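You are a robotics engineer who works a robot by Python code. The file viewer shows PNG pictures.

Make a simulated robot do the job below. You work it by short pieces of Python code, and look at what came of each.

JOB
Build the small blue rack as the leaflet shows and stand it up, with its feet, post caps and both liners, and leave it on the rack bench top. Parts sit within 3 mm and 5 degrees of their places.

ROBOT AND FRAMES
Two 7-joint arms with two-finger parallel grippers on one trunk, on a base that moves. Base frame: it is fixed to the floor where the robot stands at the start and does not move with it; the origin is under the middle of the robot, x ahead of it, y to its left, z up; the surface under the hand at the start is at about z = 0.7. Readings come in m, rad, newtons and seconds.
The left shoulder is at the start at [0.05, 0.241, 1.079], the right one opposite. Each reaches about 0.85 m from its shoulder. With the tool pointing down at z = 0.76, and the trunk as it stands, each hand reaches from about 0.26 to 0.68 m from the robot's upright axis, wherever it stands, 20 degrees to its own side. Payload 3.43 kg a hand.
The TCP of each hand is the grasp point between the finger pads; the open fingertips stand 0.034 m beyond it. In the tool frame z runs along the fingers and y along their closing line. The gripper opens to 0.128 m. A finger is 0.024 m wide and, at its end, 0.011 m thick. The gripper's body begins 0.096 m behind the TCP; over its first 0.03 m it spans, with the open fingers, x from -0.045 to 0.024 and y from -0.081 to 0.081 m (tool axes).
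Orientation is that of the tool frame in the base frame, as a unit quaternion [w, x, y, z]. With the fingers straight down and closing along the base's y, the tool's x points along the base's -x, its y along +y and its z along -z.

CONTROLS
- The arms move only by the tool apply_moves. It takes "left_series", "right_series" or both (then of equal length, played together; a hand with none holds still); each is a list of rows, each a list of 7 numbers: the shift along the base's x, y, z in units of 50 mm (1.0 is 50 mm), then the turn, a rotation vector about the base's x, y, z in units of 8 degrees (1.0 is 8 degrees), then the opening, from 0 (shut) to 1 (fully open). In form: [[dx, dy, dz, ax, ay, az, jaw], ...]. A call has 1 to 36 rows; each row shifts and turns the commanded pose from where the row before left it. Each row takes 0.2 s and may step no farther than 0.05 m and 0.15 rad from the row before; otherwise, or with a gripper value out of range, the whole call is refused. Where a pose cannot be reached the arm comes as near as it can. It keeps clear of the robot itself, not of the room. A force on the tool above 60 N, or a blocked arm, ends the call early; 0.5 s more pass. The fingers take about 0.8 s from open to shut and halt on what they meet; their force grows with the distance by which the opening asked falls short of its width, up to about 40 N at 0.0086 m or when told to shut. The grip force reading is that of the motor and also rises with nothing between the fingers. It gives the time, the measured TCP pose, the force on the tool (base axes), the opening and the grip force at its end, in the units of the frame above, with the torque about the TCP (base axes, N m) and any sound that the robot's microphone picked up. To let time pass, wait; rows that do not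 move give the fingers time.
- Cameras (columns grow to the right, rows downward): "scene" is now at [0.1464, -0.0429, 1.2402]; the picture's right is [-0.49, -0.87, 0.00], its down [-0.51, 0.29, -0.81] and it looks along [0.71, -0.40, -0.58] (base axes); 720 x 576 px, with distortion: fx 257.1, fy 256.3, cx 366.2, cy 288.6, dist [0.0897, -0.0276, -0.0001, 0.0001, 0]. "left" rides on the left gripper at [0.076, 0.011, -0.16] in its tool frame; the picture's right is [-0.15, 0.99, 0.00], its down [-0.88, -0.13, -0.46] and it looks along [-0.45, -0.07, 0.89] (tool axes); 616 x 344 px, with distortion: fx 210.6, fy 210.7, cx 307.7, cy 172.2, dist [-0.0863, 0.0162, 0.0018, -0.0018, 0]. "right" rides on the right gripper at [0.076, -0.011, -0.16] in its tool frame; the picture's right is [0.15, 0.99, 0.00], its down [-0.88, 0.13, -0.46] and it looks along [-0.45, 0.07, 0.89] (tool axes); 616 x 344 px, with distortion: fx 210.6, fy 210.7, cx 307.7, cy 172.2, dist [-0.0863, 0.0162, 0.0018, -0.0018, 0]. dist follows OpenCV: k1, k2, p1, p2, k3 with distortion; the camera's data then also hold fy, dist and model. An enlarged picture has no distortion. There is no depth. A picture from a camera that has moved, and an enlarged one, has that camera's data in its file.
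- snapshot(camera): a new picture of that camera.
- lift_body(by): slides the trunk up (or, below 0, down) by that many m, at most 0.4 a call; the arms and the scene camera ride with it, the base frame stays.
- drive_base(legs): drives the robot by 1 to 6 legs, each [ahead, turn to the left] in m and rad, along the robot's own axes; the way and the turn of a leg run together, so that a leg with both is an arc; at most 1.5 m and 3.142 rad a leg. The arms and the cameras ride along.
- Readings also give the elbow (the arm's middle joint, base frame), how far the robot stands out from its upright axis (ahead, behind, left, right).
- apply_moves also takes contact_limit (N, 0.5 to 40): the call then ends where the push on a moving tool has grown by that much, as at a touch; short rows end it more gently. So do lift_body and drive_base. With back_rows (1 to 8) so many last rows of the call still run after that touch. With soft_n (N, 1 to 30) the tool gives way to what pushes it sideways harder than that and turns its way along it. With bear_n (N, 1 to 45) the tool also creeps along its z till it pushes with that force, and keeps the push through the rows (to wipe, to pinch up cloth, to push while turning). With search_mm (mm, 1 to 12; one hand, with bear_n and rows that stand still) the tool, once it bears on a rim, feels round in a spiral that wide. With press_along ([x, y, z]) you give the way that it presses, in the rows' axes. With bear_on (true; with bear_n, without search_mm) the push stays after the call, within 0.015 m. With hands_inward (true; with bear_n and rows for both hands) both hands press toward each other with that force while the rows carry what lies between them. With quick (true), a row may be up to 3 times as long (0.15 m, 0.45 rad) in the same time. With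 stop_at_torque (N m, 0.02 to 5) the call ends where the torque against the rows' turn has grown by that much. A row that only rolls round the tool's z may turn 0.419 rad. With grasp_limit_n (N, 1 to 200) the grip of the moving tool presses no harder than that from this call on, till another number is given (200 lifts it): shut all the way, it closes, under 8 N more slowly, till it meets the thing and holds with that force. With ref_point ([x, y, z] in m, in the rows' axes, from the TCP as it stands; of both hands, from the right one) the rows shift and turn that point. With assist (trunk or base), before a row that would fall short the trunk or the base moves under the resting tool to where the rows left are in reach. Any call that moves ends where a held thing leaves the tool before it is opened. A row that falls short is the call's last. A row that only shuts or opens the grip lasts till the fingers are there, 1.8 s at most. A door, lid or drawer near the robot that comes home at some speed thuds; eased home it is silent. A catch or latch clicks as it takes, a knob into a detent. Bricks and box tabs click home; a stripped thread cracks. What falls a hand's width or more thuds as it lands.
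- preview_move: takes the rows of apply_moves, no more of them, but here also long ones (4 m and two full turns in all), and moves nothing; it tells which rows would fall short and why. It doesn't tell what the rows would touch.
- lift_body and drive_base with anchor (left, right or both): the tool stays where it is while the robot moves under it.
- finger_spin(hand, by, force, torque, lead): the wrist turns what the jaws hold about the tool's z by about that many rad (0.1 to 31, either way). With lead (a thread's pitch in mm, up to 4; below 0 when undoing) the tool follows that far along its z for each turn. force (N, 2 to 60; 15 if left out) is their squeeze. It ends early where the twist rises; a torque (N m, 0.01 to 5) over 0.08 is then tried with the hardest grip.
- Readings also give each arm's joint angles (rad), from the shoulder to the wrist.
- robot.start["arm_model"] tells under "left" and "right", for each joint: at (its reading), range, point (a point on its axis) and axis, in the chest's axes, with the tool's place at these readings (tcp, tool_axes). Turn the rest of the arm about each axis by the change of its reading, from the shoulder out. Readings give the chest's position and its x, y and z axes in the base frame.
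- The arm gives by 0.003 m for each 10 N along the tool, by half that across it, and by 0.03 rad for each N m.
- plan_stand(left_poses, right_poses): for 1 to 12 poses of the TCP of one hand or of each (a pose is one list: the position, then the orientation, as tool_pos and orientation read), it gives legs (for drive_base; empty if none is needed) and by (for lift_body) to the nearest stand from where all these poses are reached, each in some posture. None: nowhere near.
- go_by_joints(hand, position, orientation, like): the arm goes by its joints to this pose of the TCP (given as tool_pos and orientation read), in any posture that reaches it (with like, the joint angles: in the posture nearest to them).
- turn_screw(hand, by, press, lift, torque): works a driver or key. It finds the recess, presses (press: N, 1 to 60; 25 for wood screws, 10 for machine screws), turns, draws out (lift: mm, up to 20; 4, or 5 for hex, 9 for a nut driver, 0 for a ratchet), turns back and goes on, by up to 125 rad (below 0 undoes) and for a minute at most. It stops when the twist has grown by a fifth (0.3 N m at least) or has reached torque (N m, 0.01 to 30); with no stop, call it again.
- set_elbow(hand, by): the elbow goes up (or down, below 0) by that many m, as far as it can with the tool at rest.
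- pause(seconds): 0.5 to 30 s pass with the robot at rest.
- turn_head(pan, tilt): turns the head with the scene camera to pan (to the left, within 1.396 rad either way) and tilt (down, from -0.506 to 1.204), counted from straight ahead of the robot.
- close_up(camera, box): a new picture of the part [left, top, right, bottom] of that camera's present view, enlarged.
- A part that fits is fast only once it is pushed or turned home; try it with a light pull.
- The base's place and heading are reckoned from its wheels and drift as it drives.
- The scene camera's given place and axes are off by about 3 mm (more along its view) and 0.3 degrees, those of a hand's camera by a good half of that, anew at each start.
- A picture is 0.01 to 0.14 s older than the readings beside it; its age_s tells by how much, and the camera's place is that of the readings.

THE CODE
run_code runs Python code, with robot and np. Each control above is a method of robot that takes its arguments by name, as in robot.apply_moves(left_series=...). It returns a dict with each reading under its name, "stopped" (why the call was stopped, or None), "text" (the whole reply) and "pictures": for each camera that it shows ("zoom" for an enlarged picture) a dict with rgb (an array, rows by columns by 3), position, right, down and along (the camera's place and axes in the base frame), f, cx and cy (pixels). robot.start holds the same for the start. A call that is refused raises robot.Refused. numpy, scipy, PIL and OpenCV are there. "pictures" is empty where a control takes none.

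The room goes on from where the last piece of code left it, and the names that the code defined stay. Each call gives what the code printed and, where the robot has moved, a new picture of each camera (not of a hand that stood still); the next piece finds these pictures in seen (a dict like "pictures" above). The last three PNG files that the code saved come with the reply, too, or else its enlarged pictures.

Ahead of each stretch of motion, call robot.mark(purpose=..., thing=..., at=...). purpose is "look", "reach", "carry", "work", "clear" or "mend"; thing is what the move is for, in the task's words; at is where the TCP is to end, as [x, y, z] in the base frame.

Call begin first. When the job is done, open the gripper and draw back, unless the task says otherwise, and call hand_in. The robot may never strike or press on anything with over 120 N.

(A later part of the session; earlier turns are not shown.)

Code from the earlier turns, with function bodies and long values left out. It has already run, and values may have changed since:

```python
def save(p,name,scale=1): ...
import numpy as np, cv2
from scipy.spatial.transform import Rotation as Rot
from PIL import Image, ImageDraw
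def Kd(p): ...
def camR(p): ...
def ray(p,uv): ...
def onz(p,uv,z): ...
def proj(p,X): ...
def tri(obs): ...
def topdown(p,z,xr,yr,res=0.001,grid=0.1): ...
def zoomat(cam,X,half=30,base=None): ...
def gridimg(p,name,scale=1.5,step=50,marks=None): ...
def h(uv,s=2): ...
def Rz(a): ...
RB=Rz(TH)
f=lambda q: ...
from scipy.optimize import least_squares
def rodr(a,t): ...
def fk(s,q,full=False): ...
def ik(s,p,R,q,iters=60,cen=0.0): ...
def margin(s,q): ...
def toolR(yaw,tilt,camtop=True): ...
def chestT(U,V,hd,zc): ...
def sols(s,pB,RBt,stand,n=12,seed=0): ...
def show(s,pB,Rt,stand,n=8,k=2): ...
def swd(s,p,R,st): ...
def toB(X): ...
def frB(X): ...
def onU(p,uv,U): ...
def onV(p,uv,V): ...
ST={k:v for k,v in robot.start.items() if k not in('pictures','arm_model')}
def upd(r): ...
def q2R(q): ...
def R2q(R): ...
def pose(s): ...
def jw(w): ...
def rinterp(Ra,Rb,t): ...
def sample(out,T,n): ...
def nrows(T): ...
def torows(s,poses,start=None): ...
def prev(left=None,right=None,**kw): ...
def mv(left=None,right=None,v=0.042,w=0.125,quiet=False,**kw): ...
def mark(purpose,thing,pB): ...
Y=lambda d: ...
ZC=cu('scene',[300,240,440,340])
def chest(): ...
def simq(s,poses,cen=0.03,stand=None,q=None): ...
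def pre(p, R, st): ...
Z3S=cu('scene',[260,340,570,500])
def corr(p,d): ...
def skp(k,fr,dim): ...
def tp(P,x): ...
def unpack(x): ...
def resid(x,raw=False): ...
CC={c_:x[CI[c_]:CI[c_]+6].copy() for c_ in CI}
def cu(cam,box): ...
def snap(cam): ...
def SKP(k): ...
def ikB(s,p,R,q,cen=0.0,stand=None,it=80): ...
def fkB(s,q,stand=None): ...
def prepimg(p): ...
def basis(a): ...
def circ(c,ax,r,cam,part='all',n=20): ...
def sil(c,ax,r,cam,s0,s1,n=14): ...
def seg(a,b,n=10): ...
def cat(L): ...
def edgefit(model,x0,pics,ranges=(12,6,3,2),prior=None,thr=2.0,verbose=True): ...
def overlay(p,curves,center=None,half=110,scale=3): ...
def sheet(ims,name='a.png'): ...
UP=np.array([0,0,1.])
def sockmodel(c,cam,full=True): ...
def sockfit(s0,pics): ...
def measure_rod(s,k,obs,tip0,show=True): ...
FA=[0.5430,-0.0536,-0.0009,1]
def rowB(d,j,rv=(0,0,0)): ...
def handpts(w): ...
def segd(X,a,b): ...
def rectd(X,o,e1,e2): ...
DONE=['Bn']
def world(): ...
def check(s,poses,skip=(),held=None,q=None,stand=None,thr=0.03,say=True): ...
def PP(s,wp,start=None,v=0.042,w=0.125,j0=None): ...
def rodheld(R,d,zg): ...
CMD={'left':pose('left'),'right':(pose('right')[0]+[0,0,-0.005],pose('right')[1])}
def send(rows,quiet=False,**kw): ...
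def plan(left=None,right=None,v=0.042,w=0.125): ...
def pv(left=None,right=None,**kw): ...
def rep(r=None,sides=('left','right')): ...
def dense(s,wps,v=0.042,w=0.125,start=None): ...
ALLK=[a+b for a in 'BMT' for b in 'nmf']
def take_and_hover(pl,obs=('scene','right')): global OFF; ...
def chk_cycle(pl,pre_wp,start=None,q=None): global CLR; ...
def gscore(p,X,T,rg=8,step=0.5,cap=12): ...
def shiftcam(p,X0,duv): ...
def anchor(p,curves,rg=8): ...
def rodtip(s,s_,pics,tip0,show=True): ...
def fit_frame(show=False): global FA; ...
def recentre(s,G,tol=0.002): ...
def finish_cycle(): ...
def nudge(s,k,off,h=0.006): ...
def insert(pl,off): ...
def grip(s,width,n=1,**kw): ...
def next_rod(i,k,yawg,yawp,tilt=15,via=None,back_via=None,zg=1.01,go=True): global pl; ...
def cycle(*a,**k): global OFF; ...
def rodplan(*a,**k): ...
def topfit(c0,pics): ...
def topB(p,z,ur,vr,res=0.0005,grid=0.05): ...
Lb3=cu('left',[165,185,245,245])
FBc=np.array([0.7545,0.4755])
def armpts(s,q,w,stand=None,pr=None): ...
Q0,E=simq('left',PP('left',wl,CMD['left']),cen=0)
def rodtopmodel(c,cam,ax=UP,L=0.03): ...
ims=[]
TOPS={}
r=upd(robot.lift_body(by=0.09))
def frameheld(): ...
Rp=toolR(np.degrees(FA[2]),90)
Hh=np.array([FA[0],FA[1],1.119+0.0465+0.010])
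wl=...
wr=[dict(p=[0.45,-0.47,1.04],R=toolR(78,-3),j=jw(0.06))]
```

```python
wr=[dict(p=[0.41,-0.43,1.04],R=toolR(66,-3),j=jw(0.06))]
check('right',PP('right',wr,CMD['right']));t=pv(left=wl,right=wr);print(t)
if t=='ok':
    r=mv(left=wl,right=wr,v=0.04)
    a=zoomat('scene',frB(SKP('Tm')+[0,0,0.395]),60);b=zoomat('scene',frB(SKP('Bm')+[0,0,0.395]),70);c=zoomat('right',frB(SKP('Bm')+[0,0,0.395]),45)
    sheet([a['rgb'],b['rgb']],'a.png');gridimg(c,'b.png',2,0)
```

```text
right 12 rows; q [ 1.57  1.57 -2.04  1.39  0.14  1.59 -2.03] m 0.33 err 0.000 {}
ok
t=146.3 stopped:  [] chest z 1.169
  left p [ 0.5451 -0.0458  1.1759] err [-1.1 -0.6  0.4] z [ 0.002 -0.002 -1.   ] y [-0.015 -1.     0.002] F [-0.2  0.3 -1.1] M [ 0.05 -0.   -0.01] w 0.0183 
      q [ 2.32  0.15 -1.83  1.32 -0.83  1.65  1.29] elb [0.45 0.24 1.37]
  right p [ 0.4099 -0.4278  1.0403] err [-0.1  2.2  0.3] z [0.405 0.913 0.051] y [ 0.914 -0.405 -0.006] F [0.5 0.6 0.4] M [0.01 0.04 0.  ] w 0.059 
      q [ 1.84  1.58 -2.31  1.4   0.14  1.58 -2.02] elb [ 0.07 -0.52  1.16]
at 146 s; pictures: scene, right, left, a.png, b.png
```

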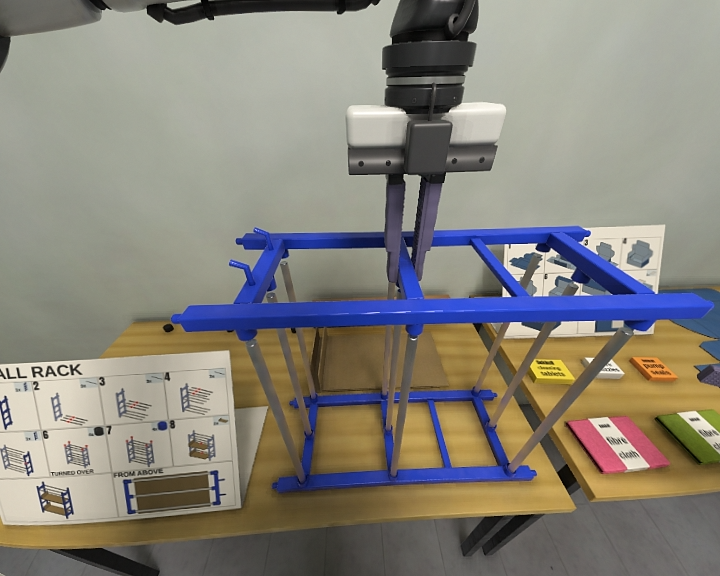

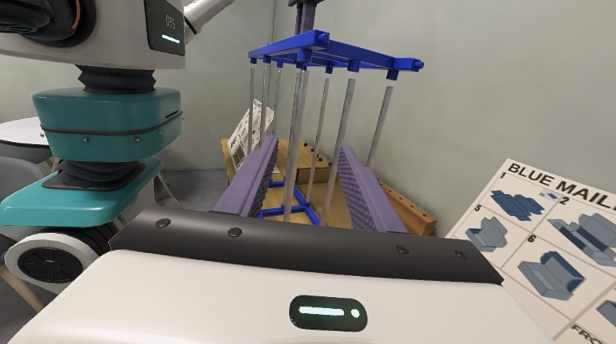

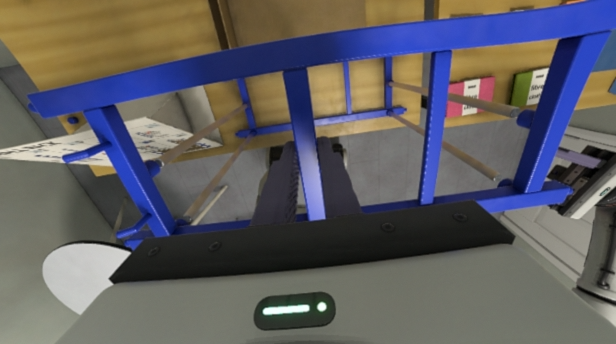

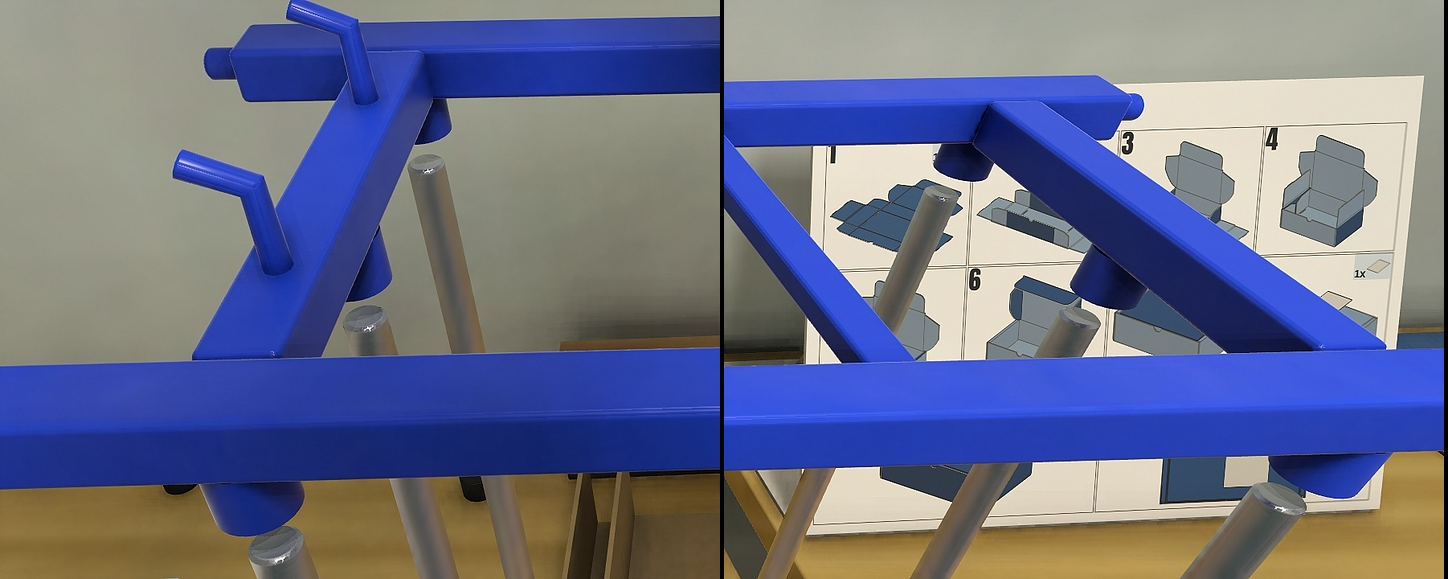

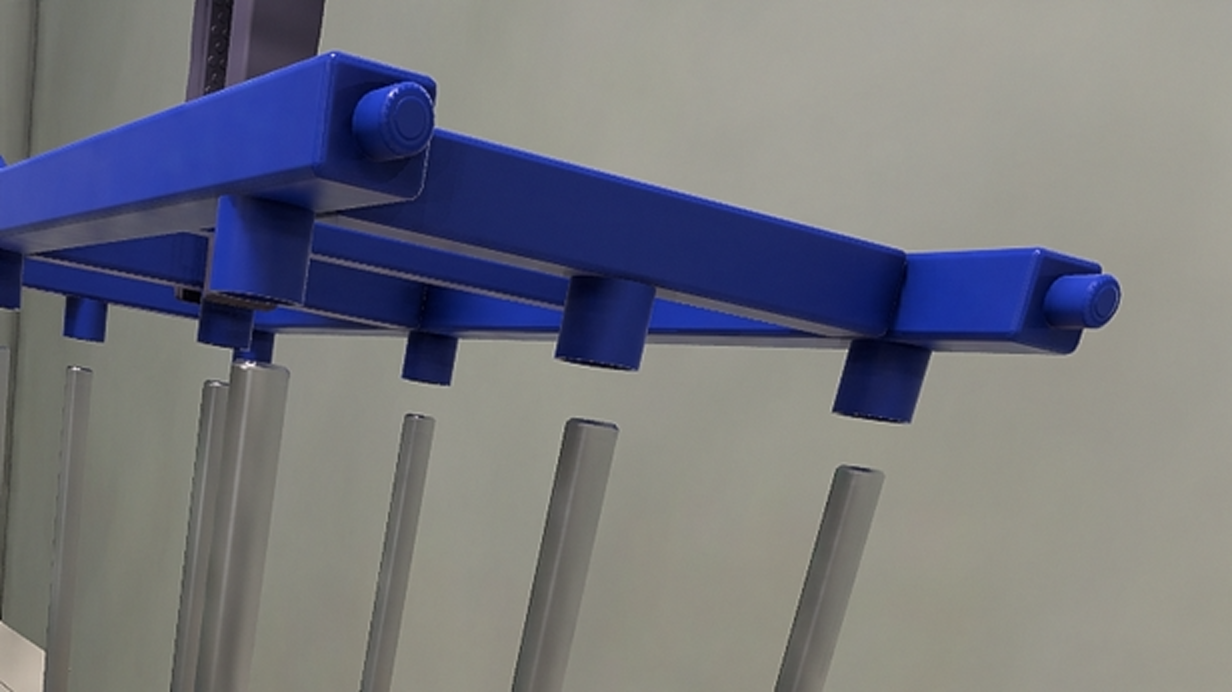

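```python
def socketB(c,cam): return cat([sil(c,UP,0.0095,cam,0.001,0.008,8),circ(c,UP,0.0095,cam,'near',36)])
def rodtopS(c,cam):
    part='far' if cam[2]>c[2]+0.02 else 'near'
    return cat([sil(c,UP,0.006,cam,-0.03,-0.002,10),circ(c,UP,0.0051,cam,part,40)])
def frameB_offset(gap,views,show=True,rg=14):
    A=[];Bv=[];ims=[];lab=[]
    for cam_,ks in views.items():
        base=snap(cam_)
        for k in ks:
            c0=SKP(k)+[0,0,0.3862];p=zoomat(cam_,frB(c0+[0,0,0.004]),48 if cam_=='scene' else 29,base);cam=toB(p['position'])
            dr,s1=gscore(p,*rodtopS(c0,cam),rg,0.5,cap=6);p=shiftcam(p,c0,dr)
            c1=c0+[0,0,gap];ds,s2=gscore(p,*socketB(c1,cam),rg,0.5,cap=10)
            J=np.array([(proj(p,frB(c1+e*1e-4))-proj(p,frB(c1)))/1e-4 for e in np.eye(3)]).T
            rr=c1-np.r_[FA[:2],c1[2]];S=np.array([[0,rr[2],-rr[1]],[-rr[2],0,rr[0]],[rr[1],-rr[0],0]])
            A.append(J@np.c_[np.eye(3),S]);Bv.append(ds);lab.append(cam_[0]+k)
            ims.append(overlay(p,[(rodtopS(c0,cam)[0],(255,0,0))],c0,75,1));q=shiftcam(p,c1,ds)
            for uv in proj(q,frB(socketB(c1,cam)[0]))-np.clip((proj(p,frB(c0))-75).astype(int),0,np.array(p['rgb'].shape[1::-1])-150):cv2.circle(ims[-1],(int(round(uv[0])),int(round(uv[1]))),1,(0,255,0),-1)
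    A=np.vstack(A);Bv=np.concatenate(Bv)
    x=least_squares(lambda x:A@x-Bv,np.zeros(6),loss='cauchy',f_scale=1.0,x_scale=0.001).x
    print('  res',dict(zip(lab,np.round((A@x-Bv).reshape(-1,2),1).tolist())))
    x[2]+=gap;print('  offset mm',(x[:3]*1000).round(2),'rot deg',np.degrees(x[3:]).round(2))
    if show:
        n=(len(ims)+1)//2;ims+= [np.zeros_like(ims[0])]*(2*n-len(ims));Image.fromarray(np.vstack([np.hstack(ims[:n]),np.hstack(ims[n:])])).save('a.png')
    return x
VW={'scene':['Tn','Tm','Tf','Mn','Bn','Bm','Bf'],'right':['Bn','Bm','Bf','Mf','Mn','Tn']}
xo=frameB_offset(0.011,VW)
```

```text
res {'sTn': [-0.0, 0.6], 'sTm': [-0.3, -1.7], 'sTf': [1.6, 0.2], 'sMn': [-0.4, 13.2], 'sBn': [-0.1, -0.3], 'sBm': [8.7, -5.8], 'sBf': [1.9, 1.3], 'rBn': [0.3, 0.2], 'rBm': [0.1, -0.4], 'rBf': [-0.4, 0.3], 'rMf': [0.1, -0.9], 'rMn': [0.7, 2.0], 'rTn': [-0.3, -1.2]}
  offset mm [-1.02 -0.64 11.52] rot deg [ 0.2   0.17 -0.44]
at 146 s; pictures: a.png
```

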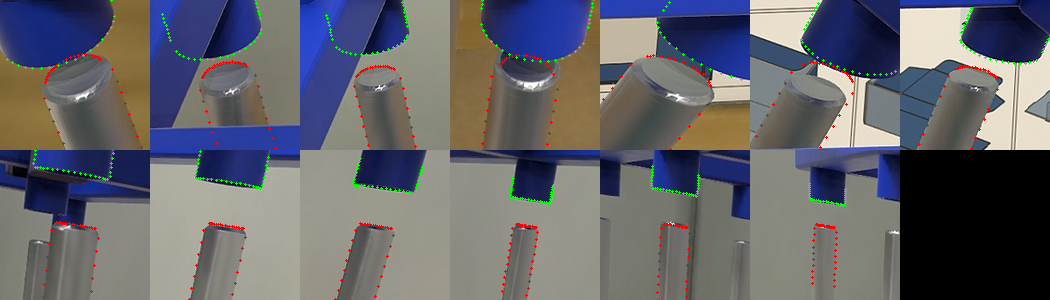

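```python
z0=pose('left')[0][2]
r=send({'left_series':[rowB([-xo[0],-xo[1],-0.0065],0,-xo[3:]),rowB([0,0,0],0)]})
gap=xo[2]+pose('left')[0][2]-z0
VW={'scene':['Tm','Tf','Bn','Bf','Tn'],'right':['Bn','Bm','Bf','Mf','Mn','Tn']}
xo=frameB_offset(gap,VW,rg=9)
```

```text
t=146.9 stopped:  [] chest z 1.169
  left p [ 0.5472 -0.0445  1.1705] err [-0.   0.1  1.5] z [ 0.    -0.002 -1.   ] y [-0.005 -1.     0.002] F [-0.4 -0.  -1.4] M [0.03 0.02 0.  ] w 0.0183 
      q [ 2.31  0.16 -1.84  1.33 -0.84  1.63  1.3 ] elb [0.46 0.24 1.37]
  res {'sTm': [3.0, 7.4], 'sTf': [1.8, 6.9], 'sBn': [-6.2, 9.5], 'sBf': [-0.2, 7.0], 'sTn': [-0.1, -0.2], 'rBn': [0.2, -0.2], 'rBm': [-0.1, 0.1], 'rBf': [-0.3, -1.4], 'rMf': [-0.5, -0.6], 'rMn': [1.0, 1.1], 'rTn': [-0.8, -1.2]}
  offset mm [1.07 0.78 4.94] rot deg [0.16 0.12 0.09]
at 147 s; pictures: scene, left, a.png
```

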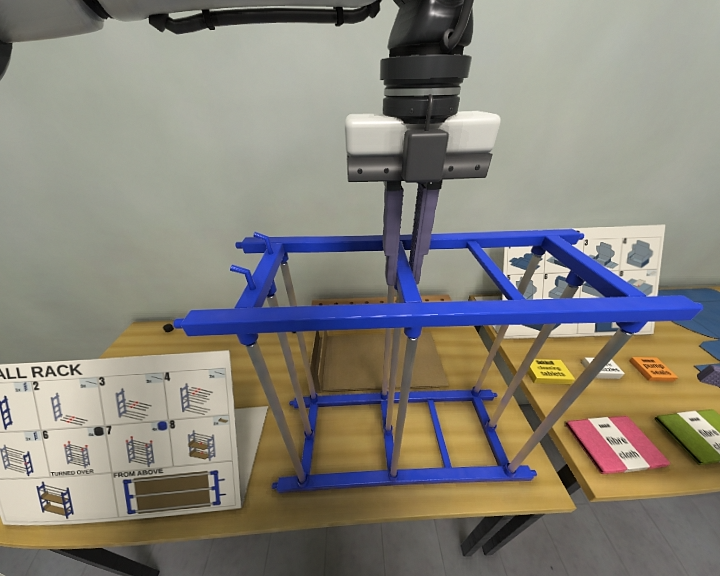

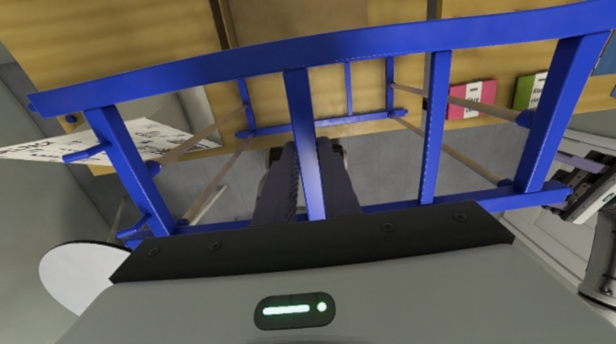

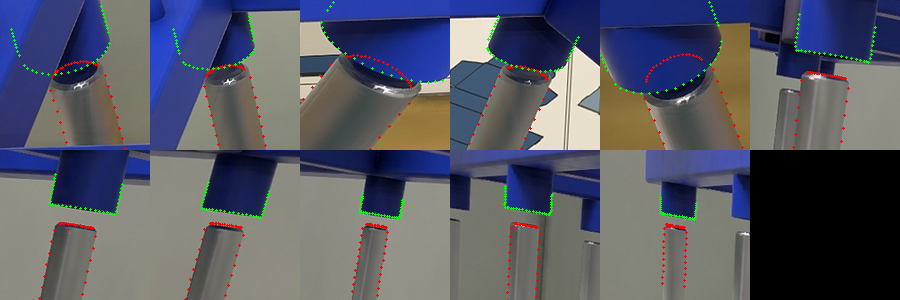

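```python
ztop=pose('left')[0][2]-xo[2]
mark('work','second side frame',[FA[0],FA[1],ztop-0.016])
r=send({'left_series':[rowB([-0.0006,-0.0004,-0.003],0)]+[rowB([0,0,-0.004],0)]*7},contact_limit=15)
print('depth',ztop-pose('left')[0][2]);print([l for l in r['text'].split('\n') if 'heard' in l])
c=zoomat('right',frB(SKP('Bm')+[0,0,0.38]),45);gridimg(c,'a.png',1.5,0)
```

```text
t=149.2 stopped: stopped in row 8 (left hand): the force on the tool changed by as much as was asked; the commanded p ['heard: snap'] chest z 1.169
  left p [ 0.5462 -0.0438  1.1479] err [0. 0. 0.] z [ 0.001 -0.004 -1.   ] y [-0.007 -1.     0.004] F [-1.6 -1.1  0. ] M [-0.01  0.06 -0.04] w 0.0183 
      q [ 2.28  0.17 -1.85  1.39 -0.86  1.58  1.32] elb [0.46 0.24 1.37]
depth 0.017659658526032906
['heard: snap']
at 149 s; pictures: scene, left, a.png
```

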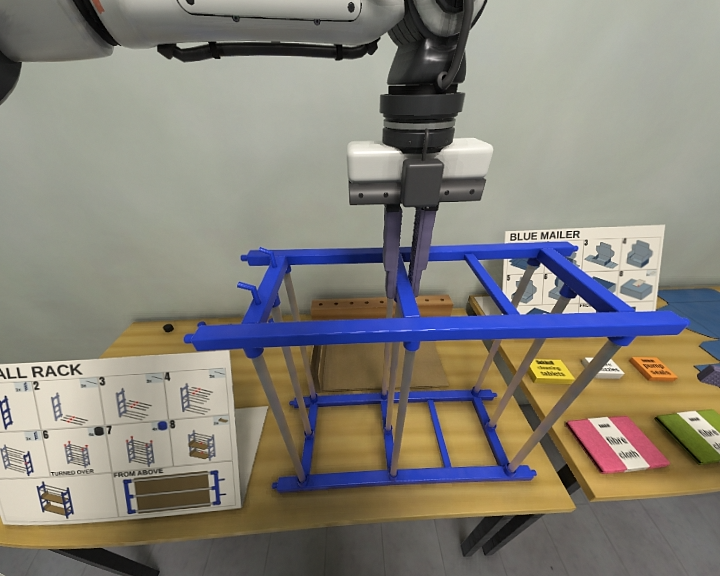

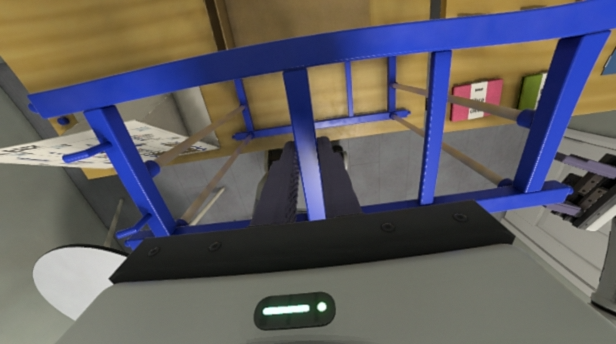

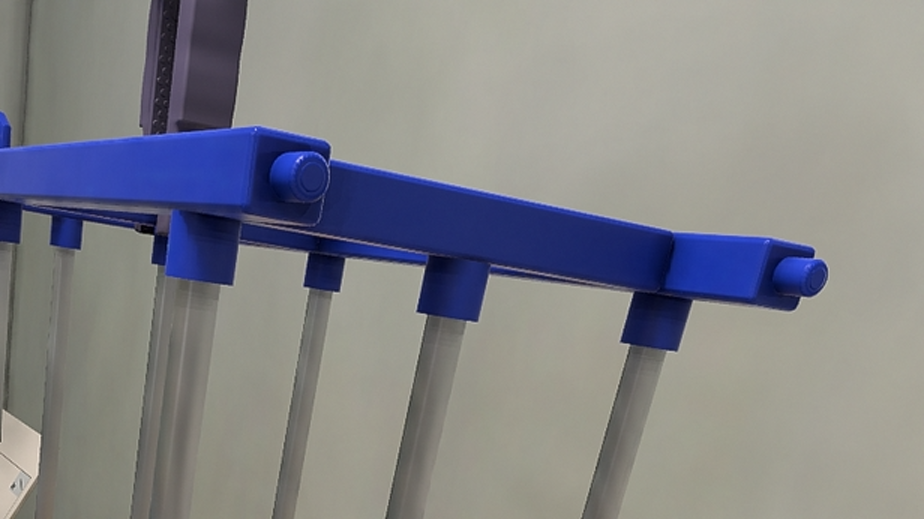

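```python
Rr=snap('right');c,Rc=chest()
print('cam in robot',Rc.T@(toB(Rr['position'])-c))
def front(p,uv,y):
    o=Rc.T@(toB(p['position'])-c);v=Rc.T@(ray(p,uv)@RB);t=(y-o[1])/v[1];X=o+v*t;return X[0].round(3),(X[2]+c[2]).round(3)
for n,uv in dict(chest=(186,60),waist=(183,105),waistlow=(178,140),hip=(160,165)).items():print(n,[front(Rr,uv,y) for y in(-0.1,0,0.1)])
for n,uv in dict(kneeR=(205,20),).items():pass
Sx=snap('scene')
S3=corr(Z3S,CC['scene'])
Zp=cu('scene',[140,310,300,350]);gridimg(Zp,'a.png',1.5,0)
Lp=cu('left',[20,85,130,150]);gridimg(Lp,'b.png',1.5,0)
for nm,q in (('cap4',(262,160)),):print(nm,toB(onz(Lb3,q,0.72)),toB(onz(Lb3,(277,137),0.70)))
print('foot4',toB(onz(Lb3,(320,272),0.70)), 'leaflet base corner',toB(onz(Lb3,(383,78),0.703)),'bench edge',toB(onz(Lb3,(120,140),0.70)))
```

```text
cam in robot [ 0.3309 -0.5502 -0.0622]
chest [(np.float64(0.205), np.float64(1.111)), (np.float64(0.177), np.float64(1.112)), (np.float64(0.149), np.float64(1.113))]
waist [(np.float64(0.195), np.float64(1.03)), (np.float64(0.165), np.float64(1.013)), (np.float64(0.135), np.float64(0.996))]
waistlow [(np.float64(0.181), np.float64(0.958)), (np.float64(0.147), np.float64(0.925)), (np.float64(0.114), np.float64(0.893))]
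hip [(np.float64(0.14), np.float64(0.901)), (np.float64(0.097), np.float64(0.855)), (np.float64(0.055), np.float64(0.809))]
cap4 [0.6128 0.7014 0.72  ] [0.6074 0.708  0.7   ]
foot4 [0.5469 0.7133 0.7   ] leaflet base corner [0.6289 0.6631 0.703 ] bench edge [0.6119 0.7615 0.7   ]
at 149 s; pictures: a.png, b.png
```

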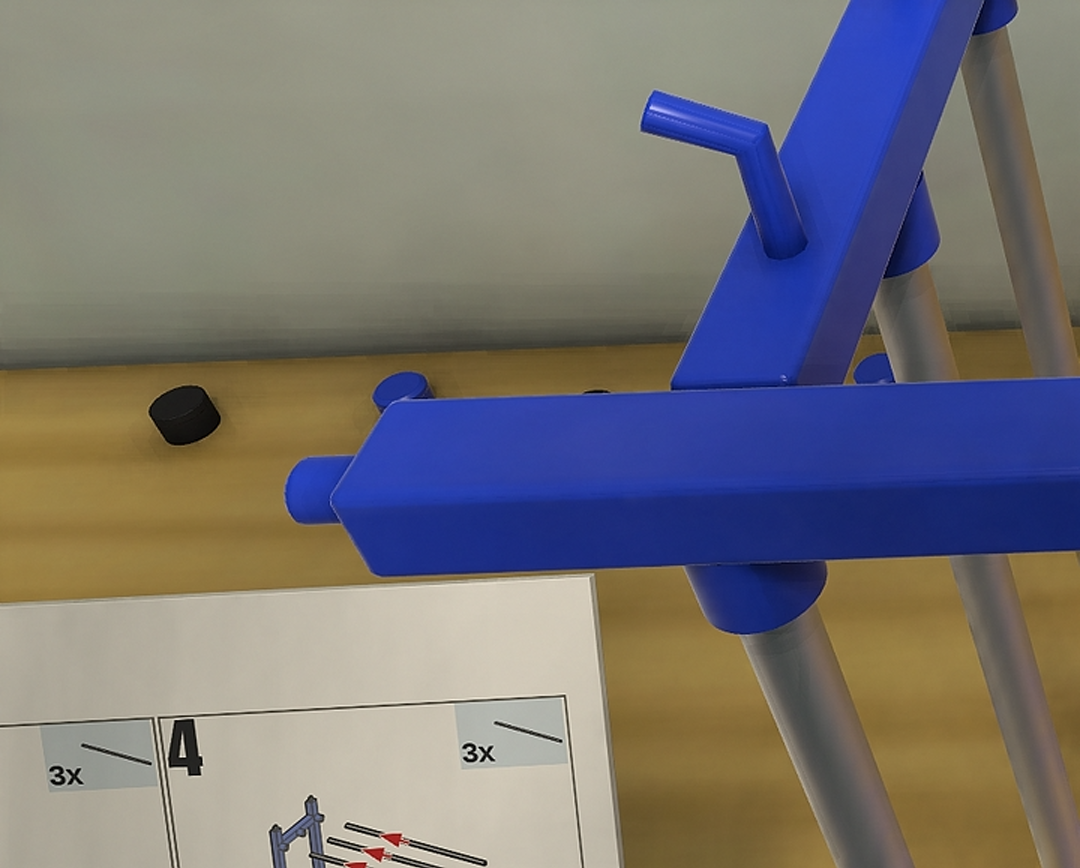

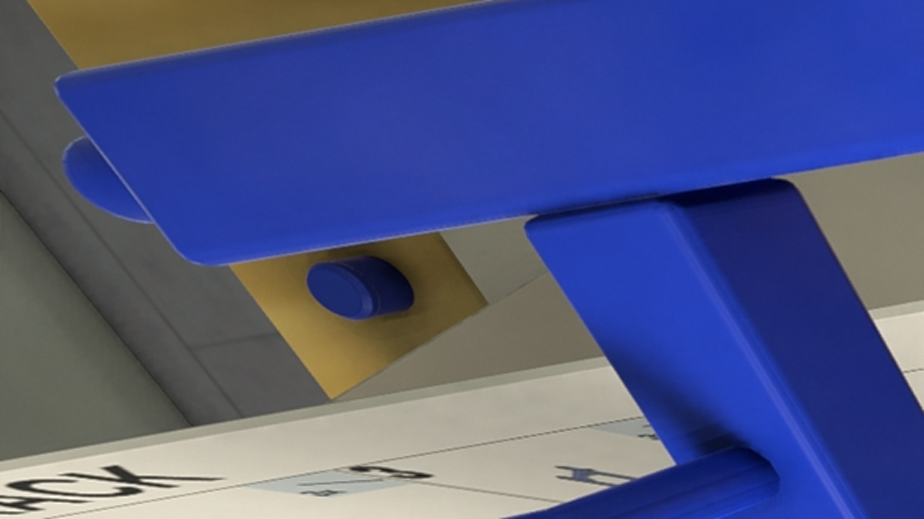

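```python
Zq=corr(ZC,CC['scene']) if False else ZC
PARTS={'f1':(1229,666),'c1':(1024,538),'c2':(812,524),'f2':(658,466),'c3':(447,378),'f3':(212,319)}
PP0={k:toB(onz(corr(ZC,CC['scene']),h(v),0.718))[:2] for k,v in PARTS.items()};PP0['c4']=np.array([0.610,0.704]);PP0['f4']=np.array([0.547,0.712])
print({k:v.round(3) for k,v in PP0.items()})
def tcp_for(P,ztop_gap,R,ahead=0.005):
    """TCP so that the lowest finger corner is at height ztop_gap and 'ahead' behind the part's axis"""
    low=0.034*R[:,2]-0.012*R[:,0];f=R[:,2].copy();f[2]=0;f/=np.linalg.norm(f)
    return np.r_[P[:2],ztop_gap]-ahead*f-low
def bestyaw(P,z,t,st,yaws):
    ds=[swd('left',tcp_for(P,z,toolR(y,t)),toolR(y,t),st)[0] for y in yaws];return min(ds),max(ds)
out=[]
for U in (0.20,0.23):
 for V in np.arange(0.0,0.21,0.03):
  for hd in (-25,-15,-5):
   for zc in (1.14,1.18,1.22):
    st=(U,V,hd,zc);Un=U+0.39
    d=dict(f3=bestyaw(PP0['f3'],0.702,60,st,[0,15,30])[0],c3=bestyaw(PP0['c3'],0.702,60,st,[0,15,30])[0],c4=bestyaw(PP0['c4'],0.702,45,st,[-40])[0],
      FR=bestyaw([Un+0.164,-0.235],1.225,45,st,[-55,-45])[0],NR=bestyaw([Un,-0.235],1.225,60,st,[-65,-55])[0])
    out.append((round(max(d.values()),3),st,{k:round(v,3) for k,v in d.items()},round(bestyaw([Un,0.18],1.225,60,st,[-90])[0],3)))
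for o in sorted(out,key=lambda o:o[0])[:10]:print(o[0],np.round(o[1],2),o[2],o[3])
```

```text
{'f1': array([0.886, 0.225]), 'c1': array([0.921, 0.305]), 'c2': array([0.897, 0.372]), 'f2': array([0.904, 0.433]), 'c3': array([0.92 , 0.526]), 'f3': array([0.916, 0.625]), 'c4': array([0.61 , 0.704]), 'f4': array([0.547, 0.712])}
0.574 [  0.2    0.12 -25.     1.14] {'f3': np.float64(0.554), 'c3': np.float64(0.52), 'c4': np.float64(0.573), 'FR': np.float64(0.574), 'NR': np.float64(0.574)} 0.406
0.574 [  0.23   0.12 -25.     1.14] {'f3': np.float64(0.529), 'c3': np.float64(0.494), 'c4': np.float64(0.568), 'FR': np.float64(0.574), 'NR': np.float64(0.574)} 0.406
0.577 [  0.2    0.15 -25.     1.18] {'f3': np.float64(0.557), 'c3': np.float64(0.527), 'c4': np.float64(0.565), 'FR': np.float64(0.577), 'NR': np.float64(0.577)} 0.376
0.577 [  0.23   0.15 -25.     1.18] {'f3': np.float64(0.533), 'c3': np.float64(0.502), 'c4': np.float64(0.56), 'FR': np.float64(0.577), 'NR': np.float64(0.577)} 0.376
0.581 [  0.23   0.15 -25.     1.22] {'f3': np.float64(0.552), 'c3': np.float64(0.522), 'c4': np.float64(0.581), 'FR': np.float64(0.561), 'NR': np.float64(0.558)} 0.347
0.585 [  0.2    0.18 -25.     1.22] {'f3': np.float64(0.565), 'c3': np.float64(0.539), 'c4': np.float64(0.562), 'FR': np.float64(0.585), 'NR': np.float64(0.583)} 0.351
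0.585 [  0.23   0.18 -25.     1.22] {'f3': np.float64(0.541), 'c3': np.float64(0.515), 'c4': np.float64(0.556), 'FR': np.float64(0.585), 'NR': np.float64(0.583)} 0.351
0.586 [  0.2    0.15 -25.     1.22] {'f3': np.float64(0.575), 'c3': np.float64(0.547), 'c4': np.float64(0.586), 'FR': np.float64(0.561), 'NR': np.float64(0.558)} 0.347
0.586 [  0.23   0.12 -25.     1.18] {'f3': np.float64(0.546), 'c3': np.float64(0.512), 'c4': np.float64(0.586), 'FR': np.float64(0.555), 'NR': np.float64(0.553)} 0.374
0.589 [  0.2    0.09 -15.     1.14] {'f3': np.float64(0.587), 'c3': np.float64(0.554), 'c4': np.float64(0.588), 'FR': np.float64(0.589), 'NR': np.float64(0.582)} 0.428
at 149 s; pictures: none, as the robot has not moved
```

```python
def Rx(d): return Rot.from_rotvec([np.radians(d),0,0]).as_matrix()
def seqsim(s,q,wps,start,stand,cen=0.01,j=0):
    P=PP(s,wps,start,j0=j);Q,E=simq(s,P,cen=cen,stand=stand,q=np.array(q,float));return P,Q,E
F0=chestT(-0.058,0.16,3,1.17);Pst=chestT(0.215,0.115,-22,1.17)
Rh=toolR(0,0);Gr=np.array([0.464+0.060,-0.045,0.917])
for q0,m,el in sols('right',Gr-[0.12,0,0],Rh,(-0.058,0.16,3,1.17),16):
    print('pre',q0.round(2),'%.2f'%m,el.round(2))
    P,Q,E=seqsim('right',q0,[dict(p=Gr,r=0),dict(p=[0.55,-0.12,1.06]),dict(p=[0.55,-0.12,1.06],R=Rx(-90)@Rh)],(Gr-[0.12,0,0],Rh),F0)
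    print('   rolled',Q[-1].round(2),'err %.3f'%E.max())
    if E.max()>0.005:continue
    p,R,_=fkB('right',Q[-1],Pst)
    P,Q,E=seqsim('right',Q[-1],[dict(p=[0.66,-0.03,0.938],R=Rx(-90)@Rh)],(p,R),Pst);print('   down',Q[-1].round(2),'err %.3f'%E.max(),fkB('right',Q[-1],Pst)[2][3].round(2))
    P,Q,E=seqsim('right',Q[-1],[dict(p=[0.70,-0.08,1.10]),dict(R=Rh),dict(R=Rx(90)@Rh),dict(p=[0.66,-0.03,0.996])],P[-1][:2],Pst);print('   flipped',Q[-1].round(2),'err %.3f'%E.max(),'q7',Q[:,6].min().round(2),Q[:,6].max().round(2),fkB('right',Q[-1],Pst)[2][3].round(2))
```

```text
pre [ 0.01  0.89 -0.92  2.24 -1.11 -1.13 -1.46] 0.28 [ 0.03 -0.31  0.96]
   rolled [ 0.97  1.2  -1.27  2.13 -0.4  -0.97 -3.  ] err 0.000
   down [ 0.94  0.42 -1.81  2.03 -0.78 -1.36 -2.99] err 0.000 [ 0.35 -0.31  0.99]
   flipped [ 0.26  0.28 -1.02  2.16 -0.76 -0.9  -0.6 ] err 0.000 q7 -3.0 -0.6 [ 0.23 -0.22  0.88]
pre [-0.36  0.54 -0.43  2.24 -1.18 -0.7  -1.7 ] 0.28 [-0.07 -0.23  0.91]
   rolled [ 0.97  1.2  -1.27  2.13 -0.4  -0.97 -3.  ] err 0.000
   down [ 0.94  0.42 -1.81  2.03 -0.78 -1.36 -2.99] err 0.000 [ 0.35 -0.31  0.99]
   flipped [ 0.26  0.28 -1.02  2.16 -0.76 -0.9  -0.6 ] err 0.000 q7 -3.0 -0.6 [ 0.23 -0.22  0.88]
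pre [-0.48  0.21 -0.21  2.24 -1.09 -0.38 -1.99] 0.28 [-0.11 -0.15  0.89]
   rolled [ 0.97  1.2  -1.27  2.13 -0.4  -0.97 -3.  ] err 0.000
   down [ 0.94  0.42 -1.81  2.03 -0.78 -1.36 -2.99] err 0.000 [ 0.35 -0.31  0.99]
   flipped [ 0.26  0.28 -1.02  2.16 -0.76 -0.9  -0.6 ] err 0.000 q7 -3.0 -0.6 [ 0.23 -0.22  0.88]
pre [-0.43  0.38 -0.31  2.24  1.98  0.54  1.32] 0.28 [-0.09 -0.19  0.9 ]
   rolled [ 0.65  1.13 -0.9   2.13  2.76  0.92 -0.02] err 0.000
   down [ 0.46  0.42 -1.32  2.03  2.22  1.02 -0.17] err 0.000 [ 0.26 -0.28  0.91]
   flipped [ 0.02  0.09 -0.8   2.16  2.46  0.69  2.22] err 0.000 q7 -0.46 2.22 [ 0.18 -0.15  0.86]
pre [-0.2   0.75 -0.66  2.24  1.99  0.93  1.57] 0.28 [-0.02 -0.28  0.94]
   rolled [ 0.75  1.16 -1.02  2.13  2.75  0.94  0.03] err 0.000
   down [ 0.53  0.43 -1.4   2.03  2.23  1.07 -0.12] err 0.000 [ 0.27 -0.29  0.92]
   flipped [ 0.02  0.09 -0.8   2.16  2.46  0.69  2.22] err 0.000 q7 -0.4 2.22 [ 0.18 -0.15  0.86]
pre [-0.51 -0.29  0.06  2.24  0.77 -0.21  2.16] 0.11 [-0.13  0.    0.9 ]
   rolled [ 0.16  0.26  0.06  2.13  0.07 -0.73  1.76] err 0.000
   down [-0.29 -0.17 -0.54  2.03 -0.38 -0.28  1.65] err 0.000 [ 0.13 -0.04  0.87]
   flipped [-0.45 -0.4  -0.44  2.01  1.19 -0.17  3.  ] err 0.116 q7 1.62 3.0 [0.12 0.03 0.91]
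pre [-0.51 -0.33  0.08  2.24 -2.29  0.24 -1.08] 0.08 [-0.13  0.01  0.9 ]
   rolled [ 0.23 -0.14  0.29  2.13 -2.86  0.8  -1.97] err 0.000
   down [-0.39 -0.36 -0.43  2.03 -2.85  0.27 -2.33] err 0.000 [0.13 0.02 0.9 ]
   flipped [-0.37 -0.4  -0.44  2.15 -2.86  0.42  0.81] err 0.040 q7 -2.33 0.96 [0.14 0.02 0.9 ]
at 149 s; pictures: none, as the robot has not moved
```

```python
mark('work','second side frame',pose('left')[0])
r=send({'left_series':[rowB([0,0,0.008],0)]+[rowB([0,0,0],0)]*3})
Zf=zoomat('scene',frB(SKP('Mn')),60);gridimg(Zf,'a.png',1,0,marks=[frB(SKP('Mn'))])
r=send({'left_series':[rowB([0,0,-0.004],0),rowB([0,0,-0.004],0)]})
```

```text
t=150.0 stopped:  [] chest z 1.169
  left p [ 0.5447 -0.0446  1.1536] err [-1.5 -0.8 -2.3] z [ 0.  0. -1.] y [-0.005 -1.     0.   ] F [ 0.2 -1.5 -6.8] M [0.17 0.01 0.02] w 0.0183 
      q [ 2.29  0.17 -1.84  1.38 -0.86  1.6   1.32] elb [0.46 0.24 1.37]
t=150.6 stopped:  [] chest z 1.169
  left p [ 0.5464 -0.0458  1.1487] err [ 0.2 -1.9  0.8] z [ 0.001 -0.004 -1.   ] y [-0.005 -1.     0.004] F [-0.4 -0.3 -2.3] M [ 0.16 -0.05 -0.01] w 0.0183 
      q [ 2.28  0.17 -1.85  1.39 -0.86  1.58  1.32] elb [0.46 0.25 1.37]
at 151 s; pictures: scene, a.png
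```

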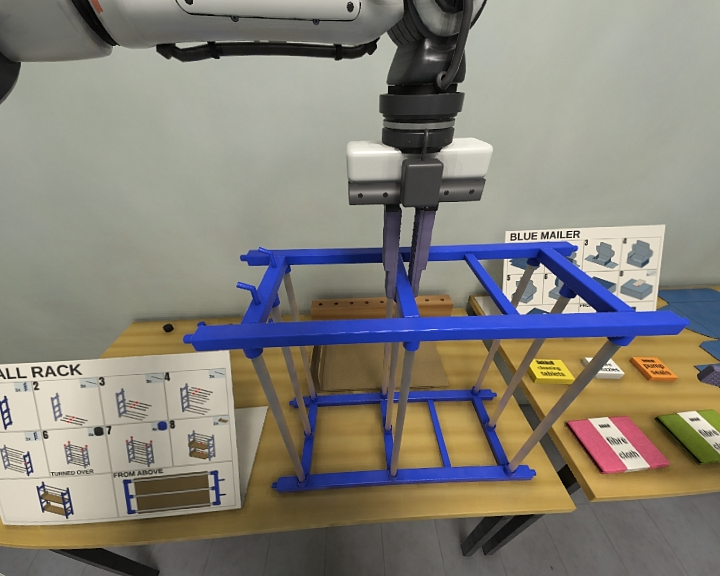

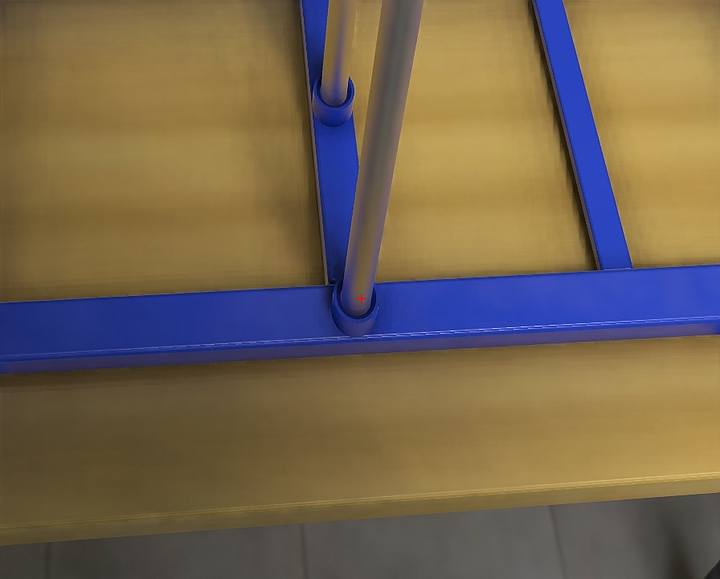

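```python
fit_frame()
def rackpts():
    L=[]
    for u in (-0.082,0.082):
        for l in (-0.2085,0.2085):L.append(((u,-0.289,l),(u,0.238,l),0.012))
    for hh in (-0.231,0,0.1756):
        for u in (-0.082,0,0.082):L.append(((u,hh,-0.2),(u,hh,0.2),0.006))
        for l in (-0.2085,0.2085):L.append(((-0.082,hh,l),(0.082,hh,l),0.012))
    for u in (-0.041,0.041):L.append(((u,0.1756,0.21),(u,0.195,0.248),0.008))
    return L
RK=[np.array([FA[0],FA[1],0.917]),Rz(FA[2])]   # rack origin (middle of rod Mm) and axes (W,H,L)
def rackd(X,skipM=False):
    Y_=(X-RK[0])@RK[1];return np.min([segd(Y_,a,b)-r_ for a,b,r_ in rackpts() if not(skipM and a[1]==0 and b[1]==0 and a[2]!=b[2])],0)
DONE_ALL=DONE;DONE=[];EXTRA={'rack':rackd}
def jsim(s,qa,qb,stand,w=0.05,n=21):
    W=world();best={};T=[]
    for t in np.linspace(0,1,n):
        q=qa+(qb-qa)*t;A,L=armpts(s,q,w,stand);T.append(fkB(s,q,stand)[0])
        for nm,f in W.items():
            d=(f(A[:,:3])-A[:,3]).min();best[nm]=min(best.get(nm,9),round(float(d),3))
    T=np.array(T);d=T[-1]-T[0];d/=np.linalg.norm(d)
    print('  dev %.2f'%np.linalg.norm(np.cross(T-T[0],d),axis=1).max(),'min',T.min(0).round(2),'max',T.max(0).round(2),{k:v for k,v in best.items() if v<0.08})
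qa=np.array(ST['right_joint angles']);Ru=toolR(0,0,False)
for hd in (3,-37):
    stand=chestT(-0.058,0.16,hd,1.17)
    for tgt in ([0.385,-0.045,0.917],[0.37,-0.12,0.95]):
        qb,e=ikB('right',tgt,Ru,[0.3,1.0,-1.1,2.24,-1.1,-1.1,1.68],0,F0);print(hd,tgt,qb.round(2),e);jsim('right',qa,qb,stand)
```

```text
frame [ 0.5473 -0.0443 -0.0106  1.    ]
3 [0.385, -0.045, 0.917] [ 0.14  0.97 -1.15  2.27 -1.13 -1.27  1.74] 2.513981176067761e-11
  dev 0.11 min [ 0.34 -0.21  0.78] max [0.42 0.   1.04] {'bench': 0.037, 'rack': 0.013}
3 [0.37, -0.12, 0.95] [ 0.06  1.33 -1.08  2.4  -1.11 -1.27  1.98] 5.870153685430602e-10
  dev 0.11 min [ 0.34 -0.21  0.8 ] max [ 0.4  -0.09  1.04] {'bench': 0.05, 'rack': 0.033}
-37 [0.385, -0.045, 0.917] [ 0.14  0.97 -1.15  2.27 -1.13 -1.27  1.74] 2.513981176067761e-11
  dev 0.11 min [ 0.01 -0.38  0.78] max [ 0.2  -0.26  1.04] {}
-37 [0.37, -0.12, 0.95] [ 0.06  1.33 -1.08  2.4  -1.11 -1.27  1.98] 5.870153685430602e-10
  dev 0.11 min [ 0.01 -0.38  0.8 ] max [ 0.13 -0.33  1.04] {}
at 151 s; pictures: 414_zoom.png, 416_zoom.png
```

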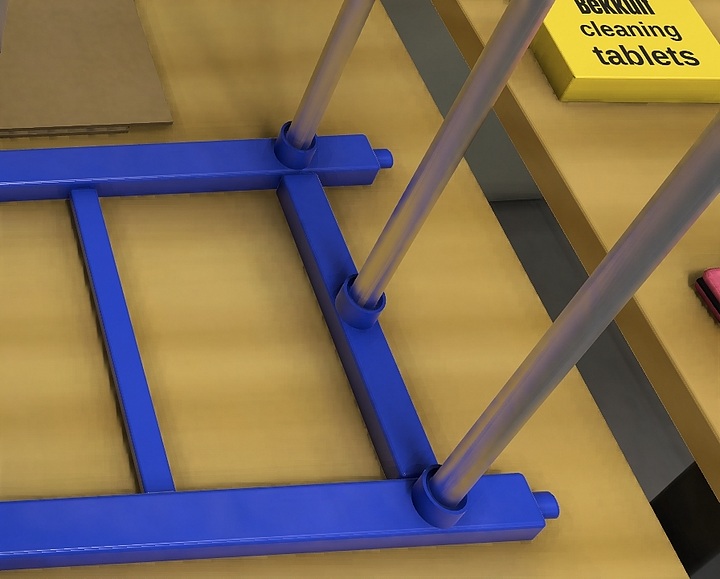

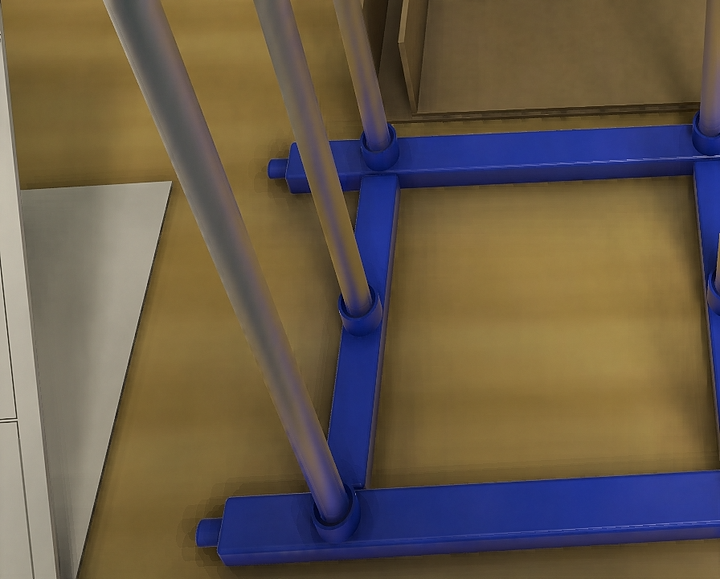

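```python
p,R=CMD['left']
wl=[dict(p=p+[0,0,0.085],j=jw(0.04),r=0.03),dict(p=[0.52,0.25,1.235],r=0.08),dict(p=[0.46,0.45,1.12],R=toolR(-10,85))]
Q,b=check('left',PP('left',wl,CMD['left'],j0=jw(0.04)),thr=0.06);t=pv(left=wl);print(t)
if t=='ok':
    mark('clear','second side frame',wl[-1]['p']);grip('left',0.04,quiet=True);r=mv(left=wl)
    mark('reach','rack',[0.524,-0.045,0.917])
    r=upd(robot.drive_base(legs=[[-0.05,-0.45],[-0.17,0]]));rep(r);c,Rc=chest();print(c,np.degrees(np.arctan2(Rc[1,0],Rc[0,0])))
    CMD['left']=pose('left');CMD['right']=pose('right')
```

```text
left 34 rows; q [ 2.97  1.51 -2.4   1.98 -1.3   2.01  0.53] m 0.00 err 0.087 {'rack': (0.008, 'hand', 0)}
left hand would fall short: row 13, 14, 15, 16, 17 (row 13: joint 1, 6 at its end (1 is at the shoulder); short by 0.006 m and 0.0 rad; another posture of the arm reaches the last pose; with assist the robot looks for a place from which the rows are in reach)
at 151 s; pictures: scene
```

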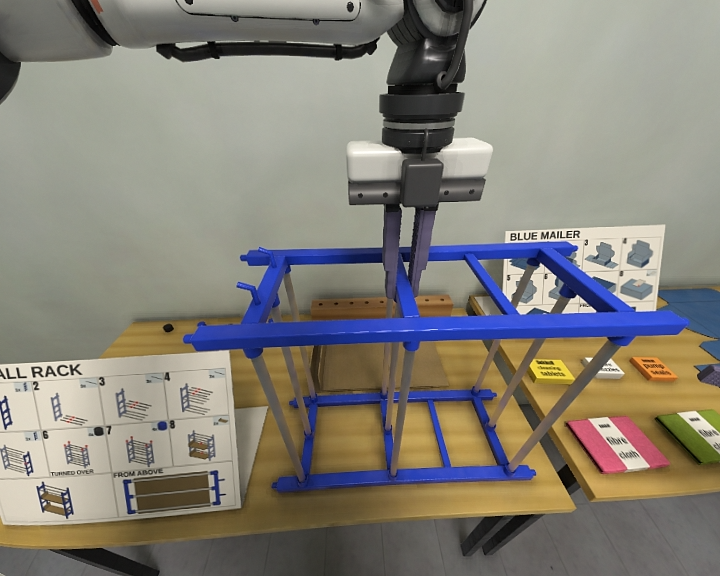

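```python
wl=[dict(p=p+[0,0,0.075],j=jw(0.04),r=0.03),dict(p=[0.59,0.12,1.235],R=toolR(-35,62),r=0.06),dict(p=[0.57,0.32,1.20],R=toolR(-30,58),r=0.06),dict(p=[0.52,0.45,1.10],R=toolR(-20,60))]
Q,b=check('left',PP('left',wl,CMD['left'],j0=jw(0.04)),thr=0.06);t=pv(left=wl);print(t)
c,Rc=chest()
for a_ in (0,-13,-26):
    f=-a_/26;st_=(c+[-0.045*f,0.02*f,0],Rz(np.radians(a_))@Rc);A,L=armpts('left',Q[-1],0.04,st_);print(a_,(rackd(A[:,:3])-A[:,3]).min().round(3))
```

```text
left 36 rows; q [ 2.14  1.99 -1.43  2.14 -1.41  1.73  0.05] m 0.24 err 0.000 {'rack': (0.008, 'hand', 0)}
ok
0 0.191
-13 0.128
-26 0.036
at 151 s; pictures: scene
```

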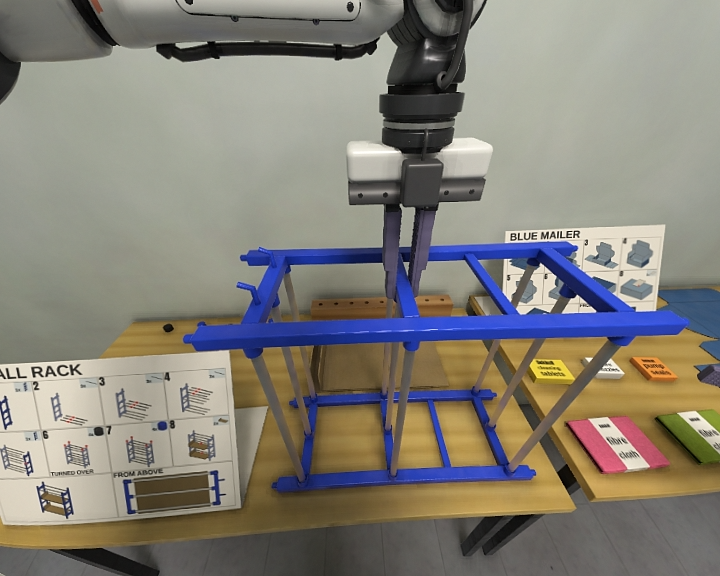

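```python
wl=[dict(p=p+[0,0,0.075],j=jw(0.04),r=0.03),dict(p=[0.61,0.12,1.235],R=toolR(-30,62),r=0.06),dict(p=[0.65,0.33,1.19],R=toolR(-10,58),r=0.06),dict(p=[0.62,0.52,1.06],R=toolR(15,60))]
Q,b=check('left',PP('left',wl,CMD['left'],j0=jw(0.04)),thr=0.06);t=pv(left=wl);print(t)
ok=t=='ok'
for a_ in (0,-13,-26):
    f=-a_/26;st_=(c+[-0.045*f,0.02*f,0],Rz(np.radians(a_))@Rc);A,L=armpts('left',Q[-1],0.04,st_);d={n:round(float((f_(A[:,:3])-A[:,3]).min()),3) for n,f_ in world().items()};print(a_,d['rack'],d['leaflet'],d['wall']);ok&=min(d.values())>0.04
if ok:
    mark('clear','second side frame',wl[-1]['p']);grip('left',0.04,quiet=True);r=mv(left=wl)
    mark('reach','rack',[0.524,-0.045,0.917])
    r=upd(robot.drive_base(legs=[[-0.05,-0.45],[-0.17,0]]));rep(r);c,Rc=chest();print(c,np.degrees(np.arctan2(Rc[1,0],Rc[0,0])))
    CMD['left']=pose('left');CMD['right']=pose('right')
```

```text
left 40 rows; q [ 2.04  1.79 -1.64  1.94 -1.82  1.54  0.57] m 0.26 err 0.000 {'rack': (0.008, 'hand', 0)}
ok
0 0.192 0.067 0.32
-13 0.116 0.122 0.251
-26 0.005 0.156 0.204
at 151 s; pictures: scene
```

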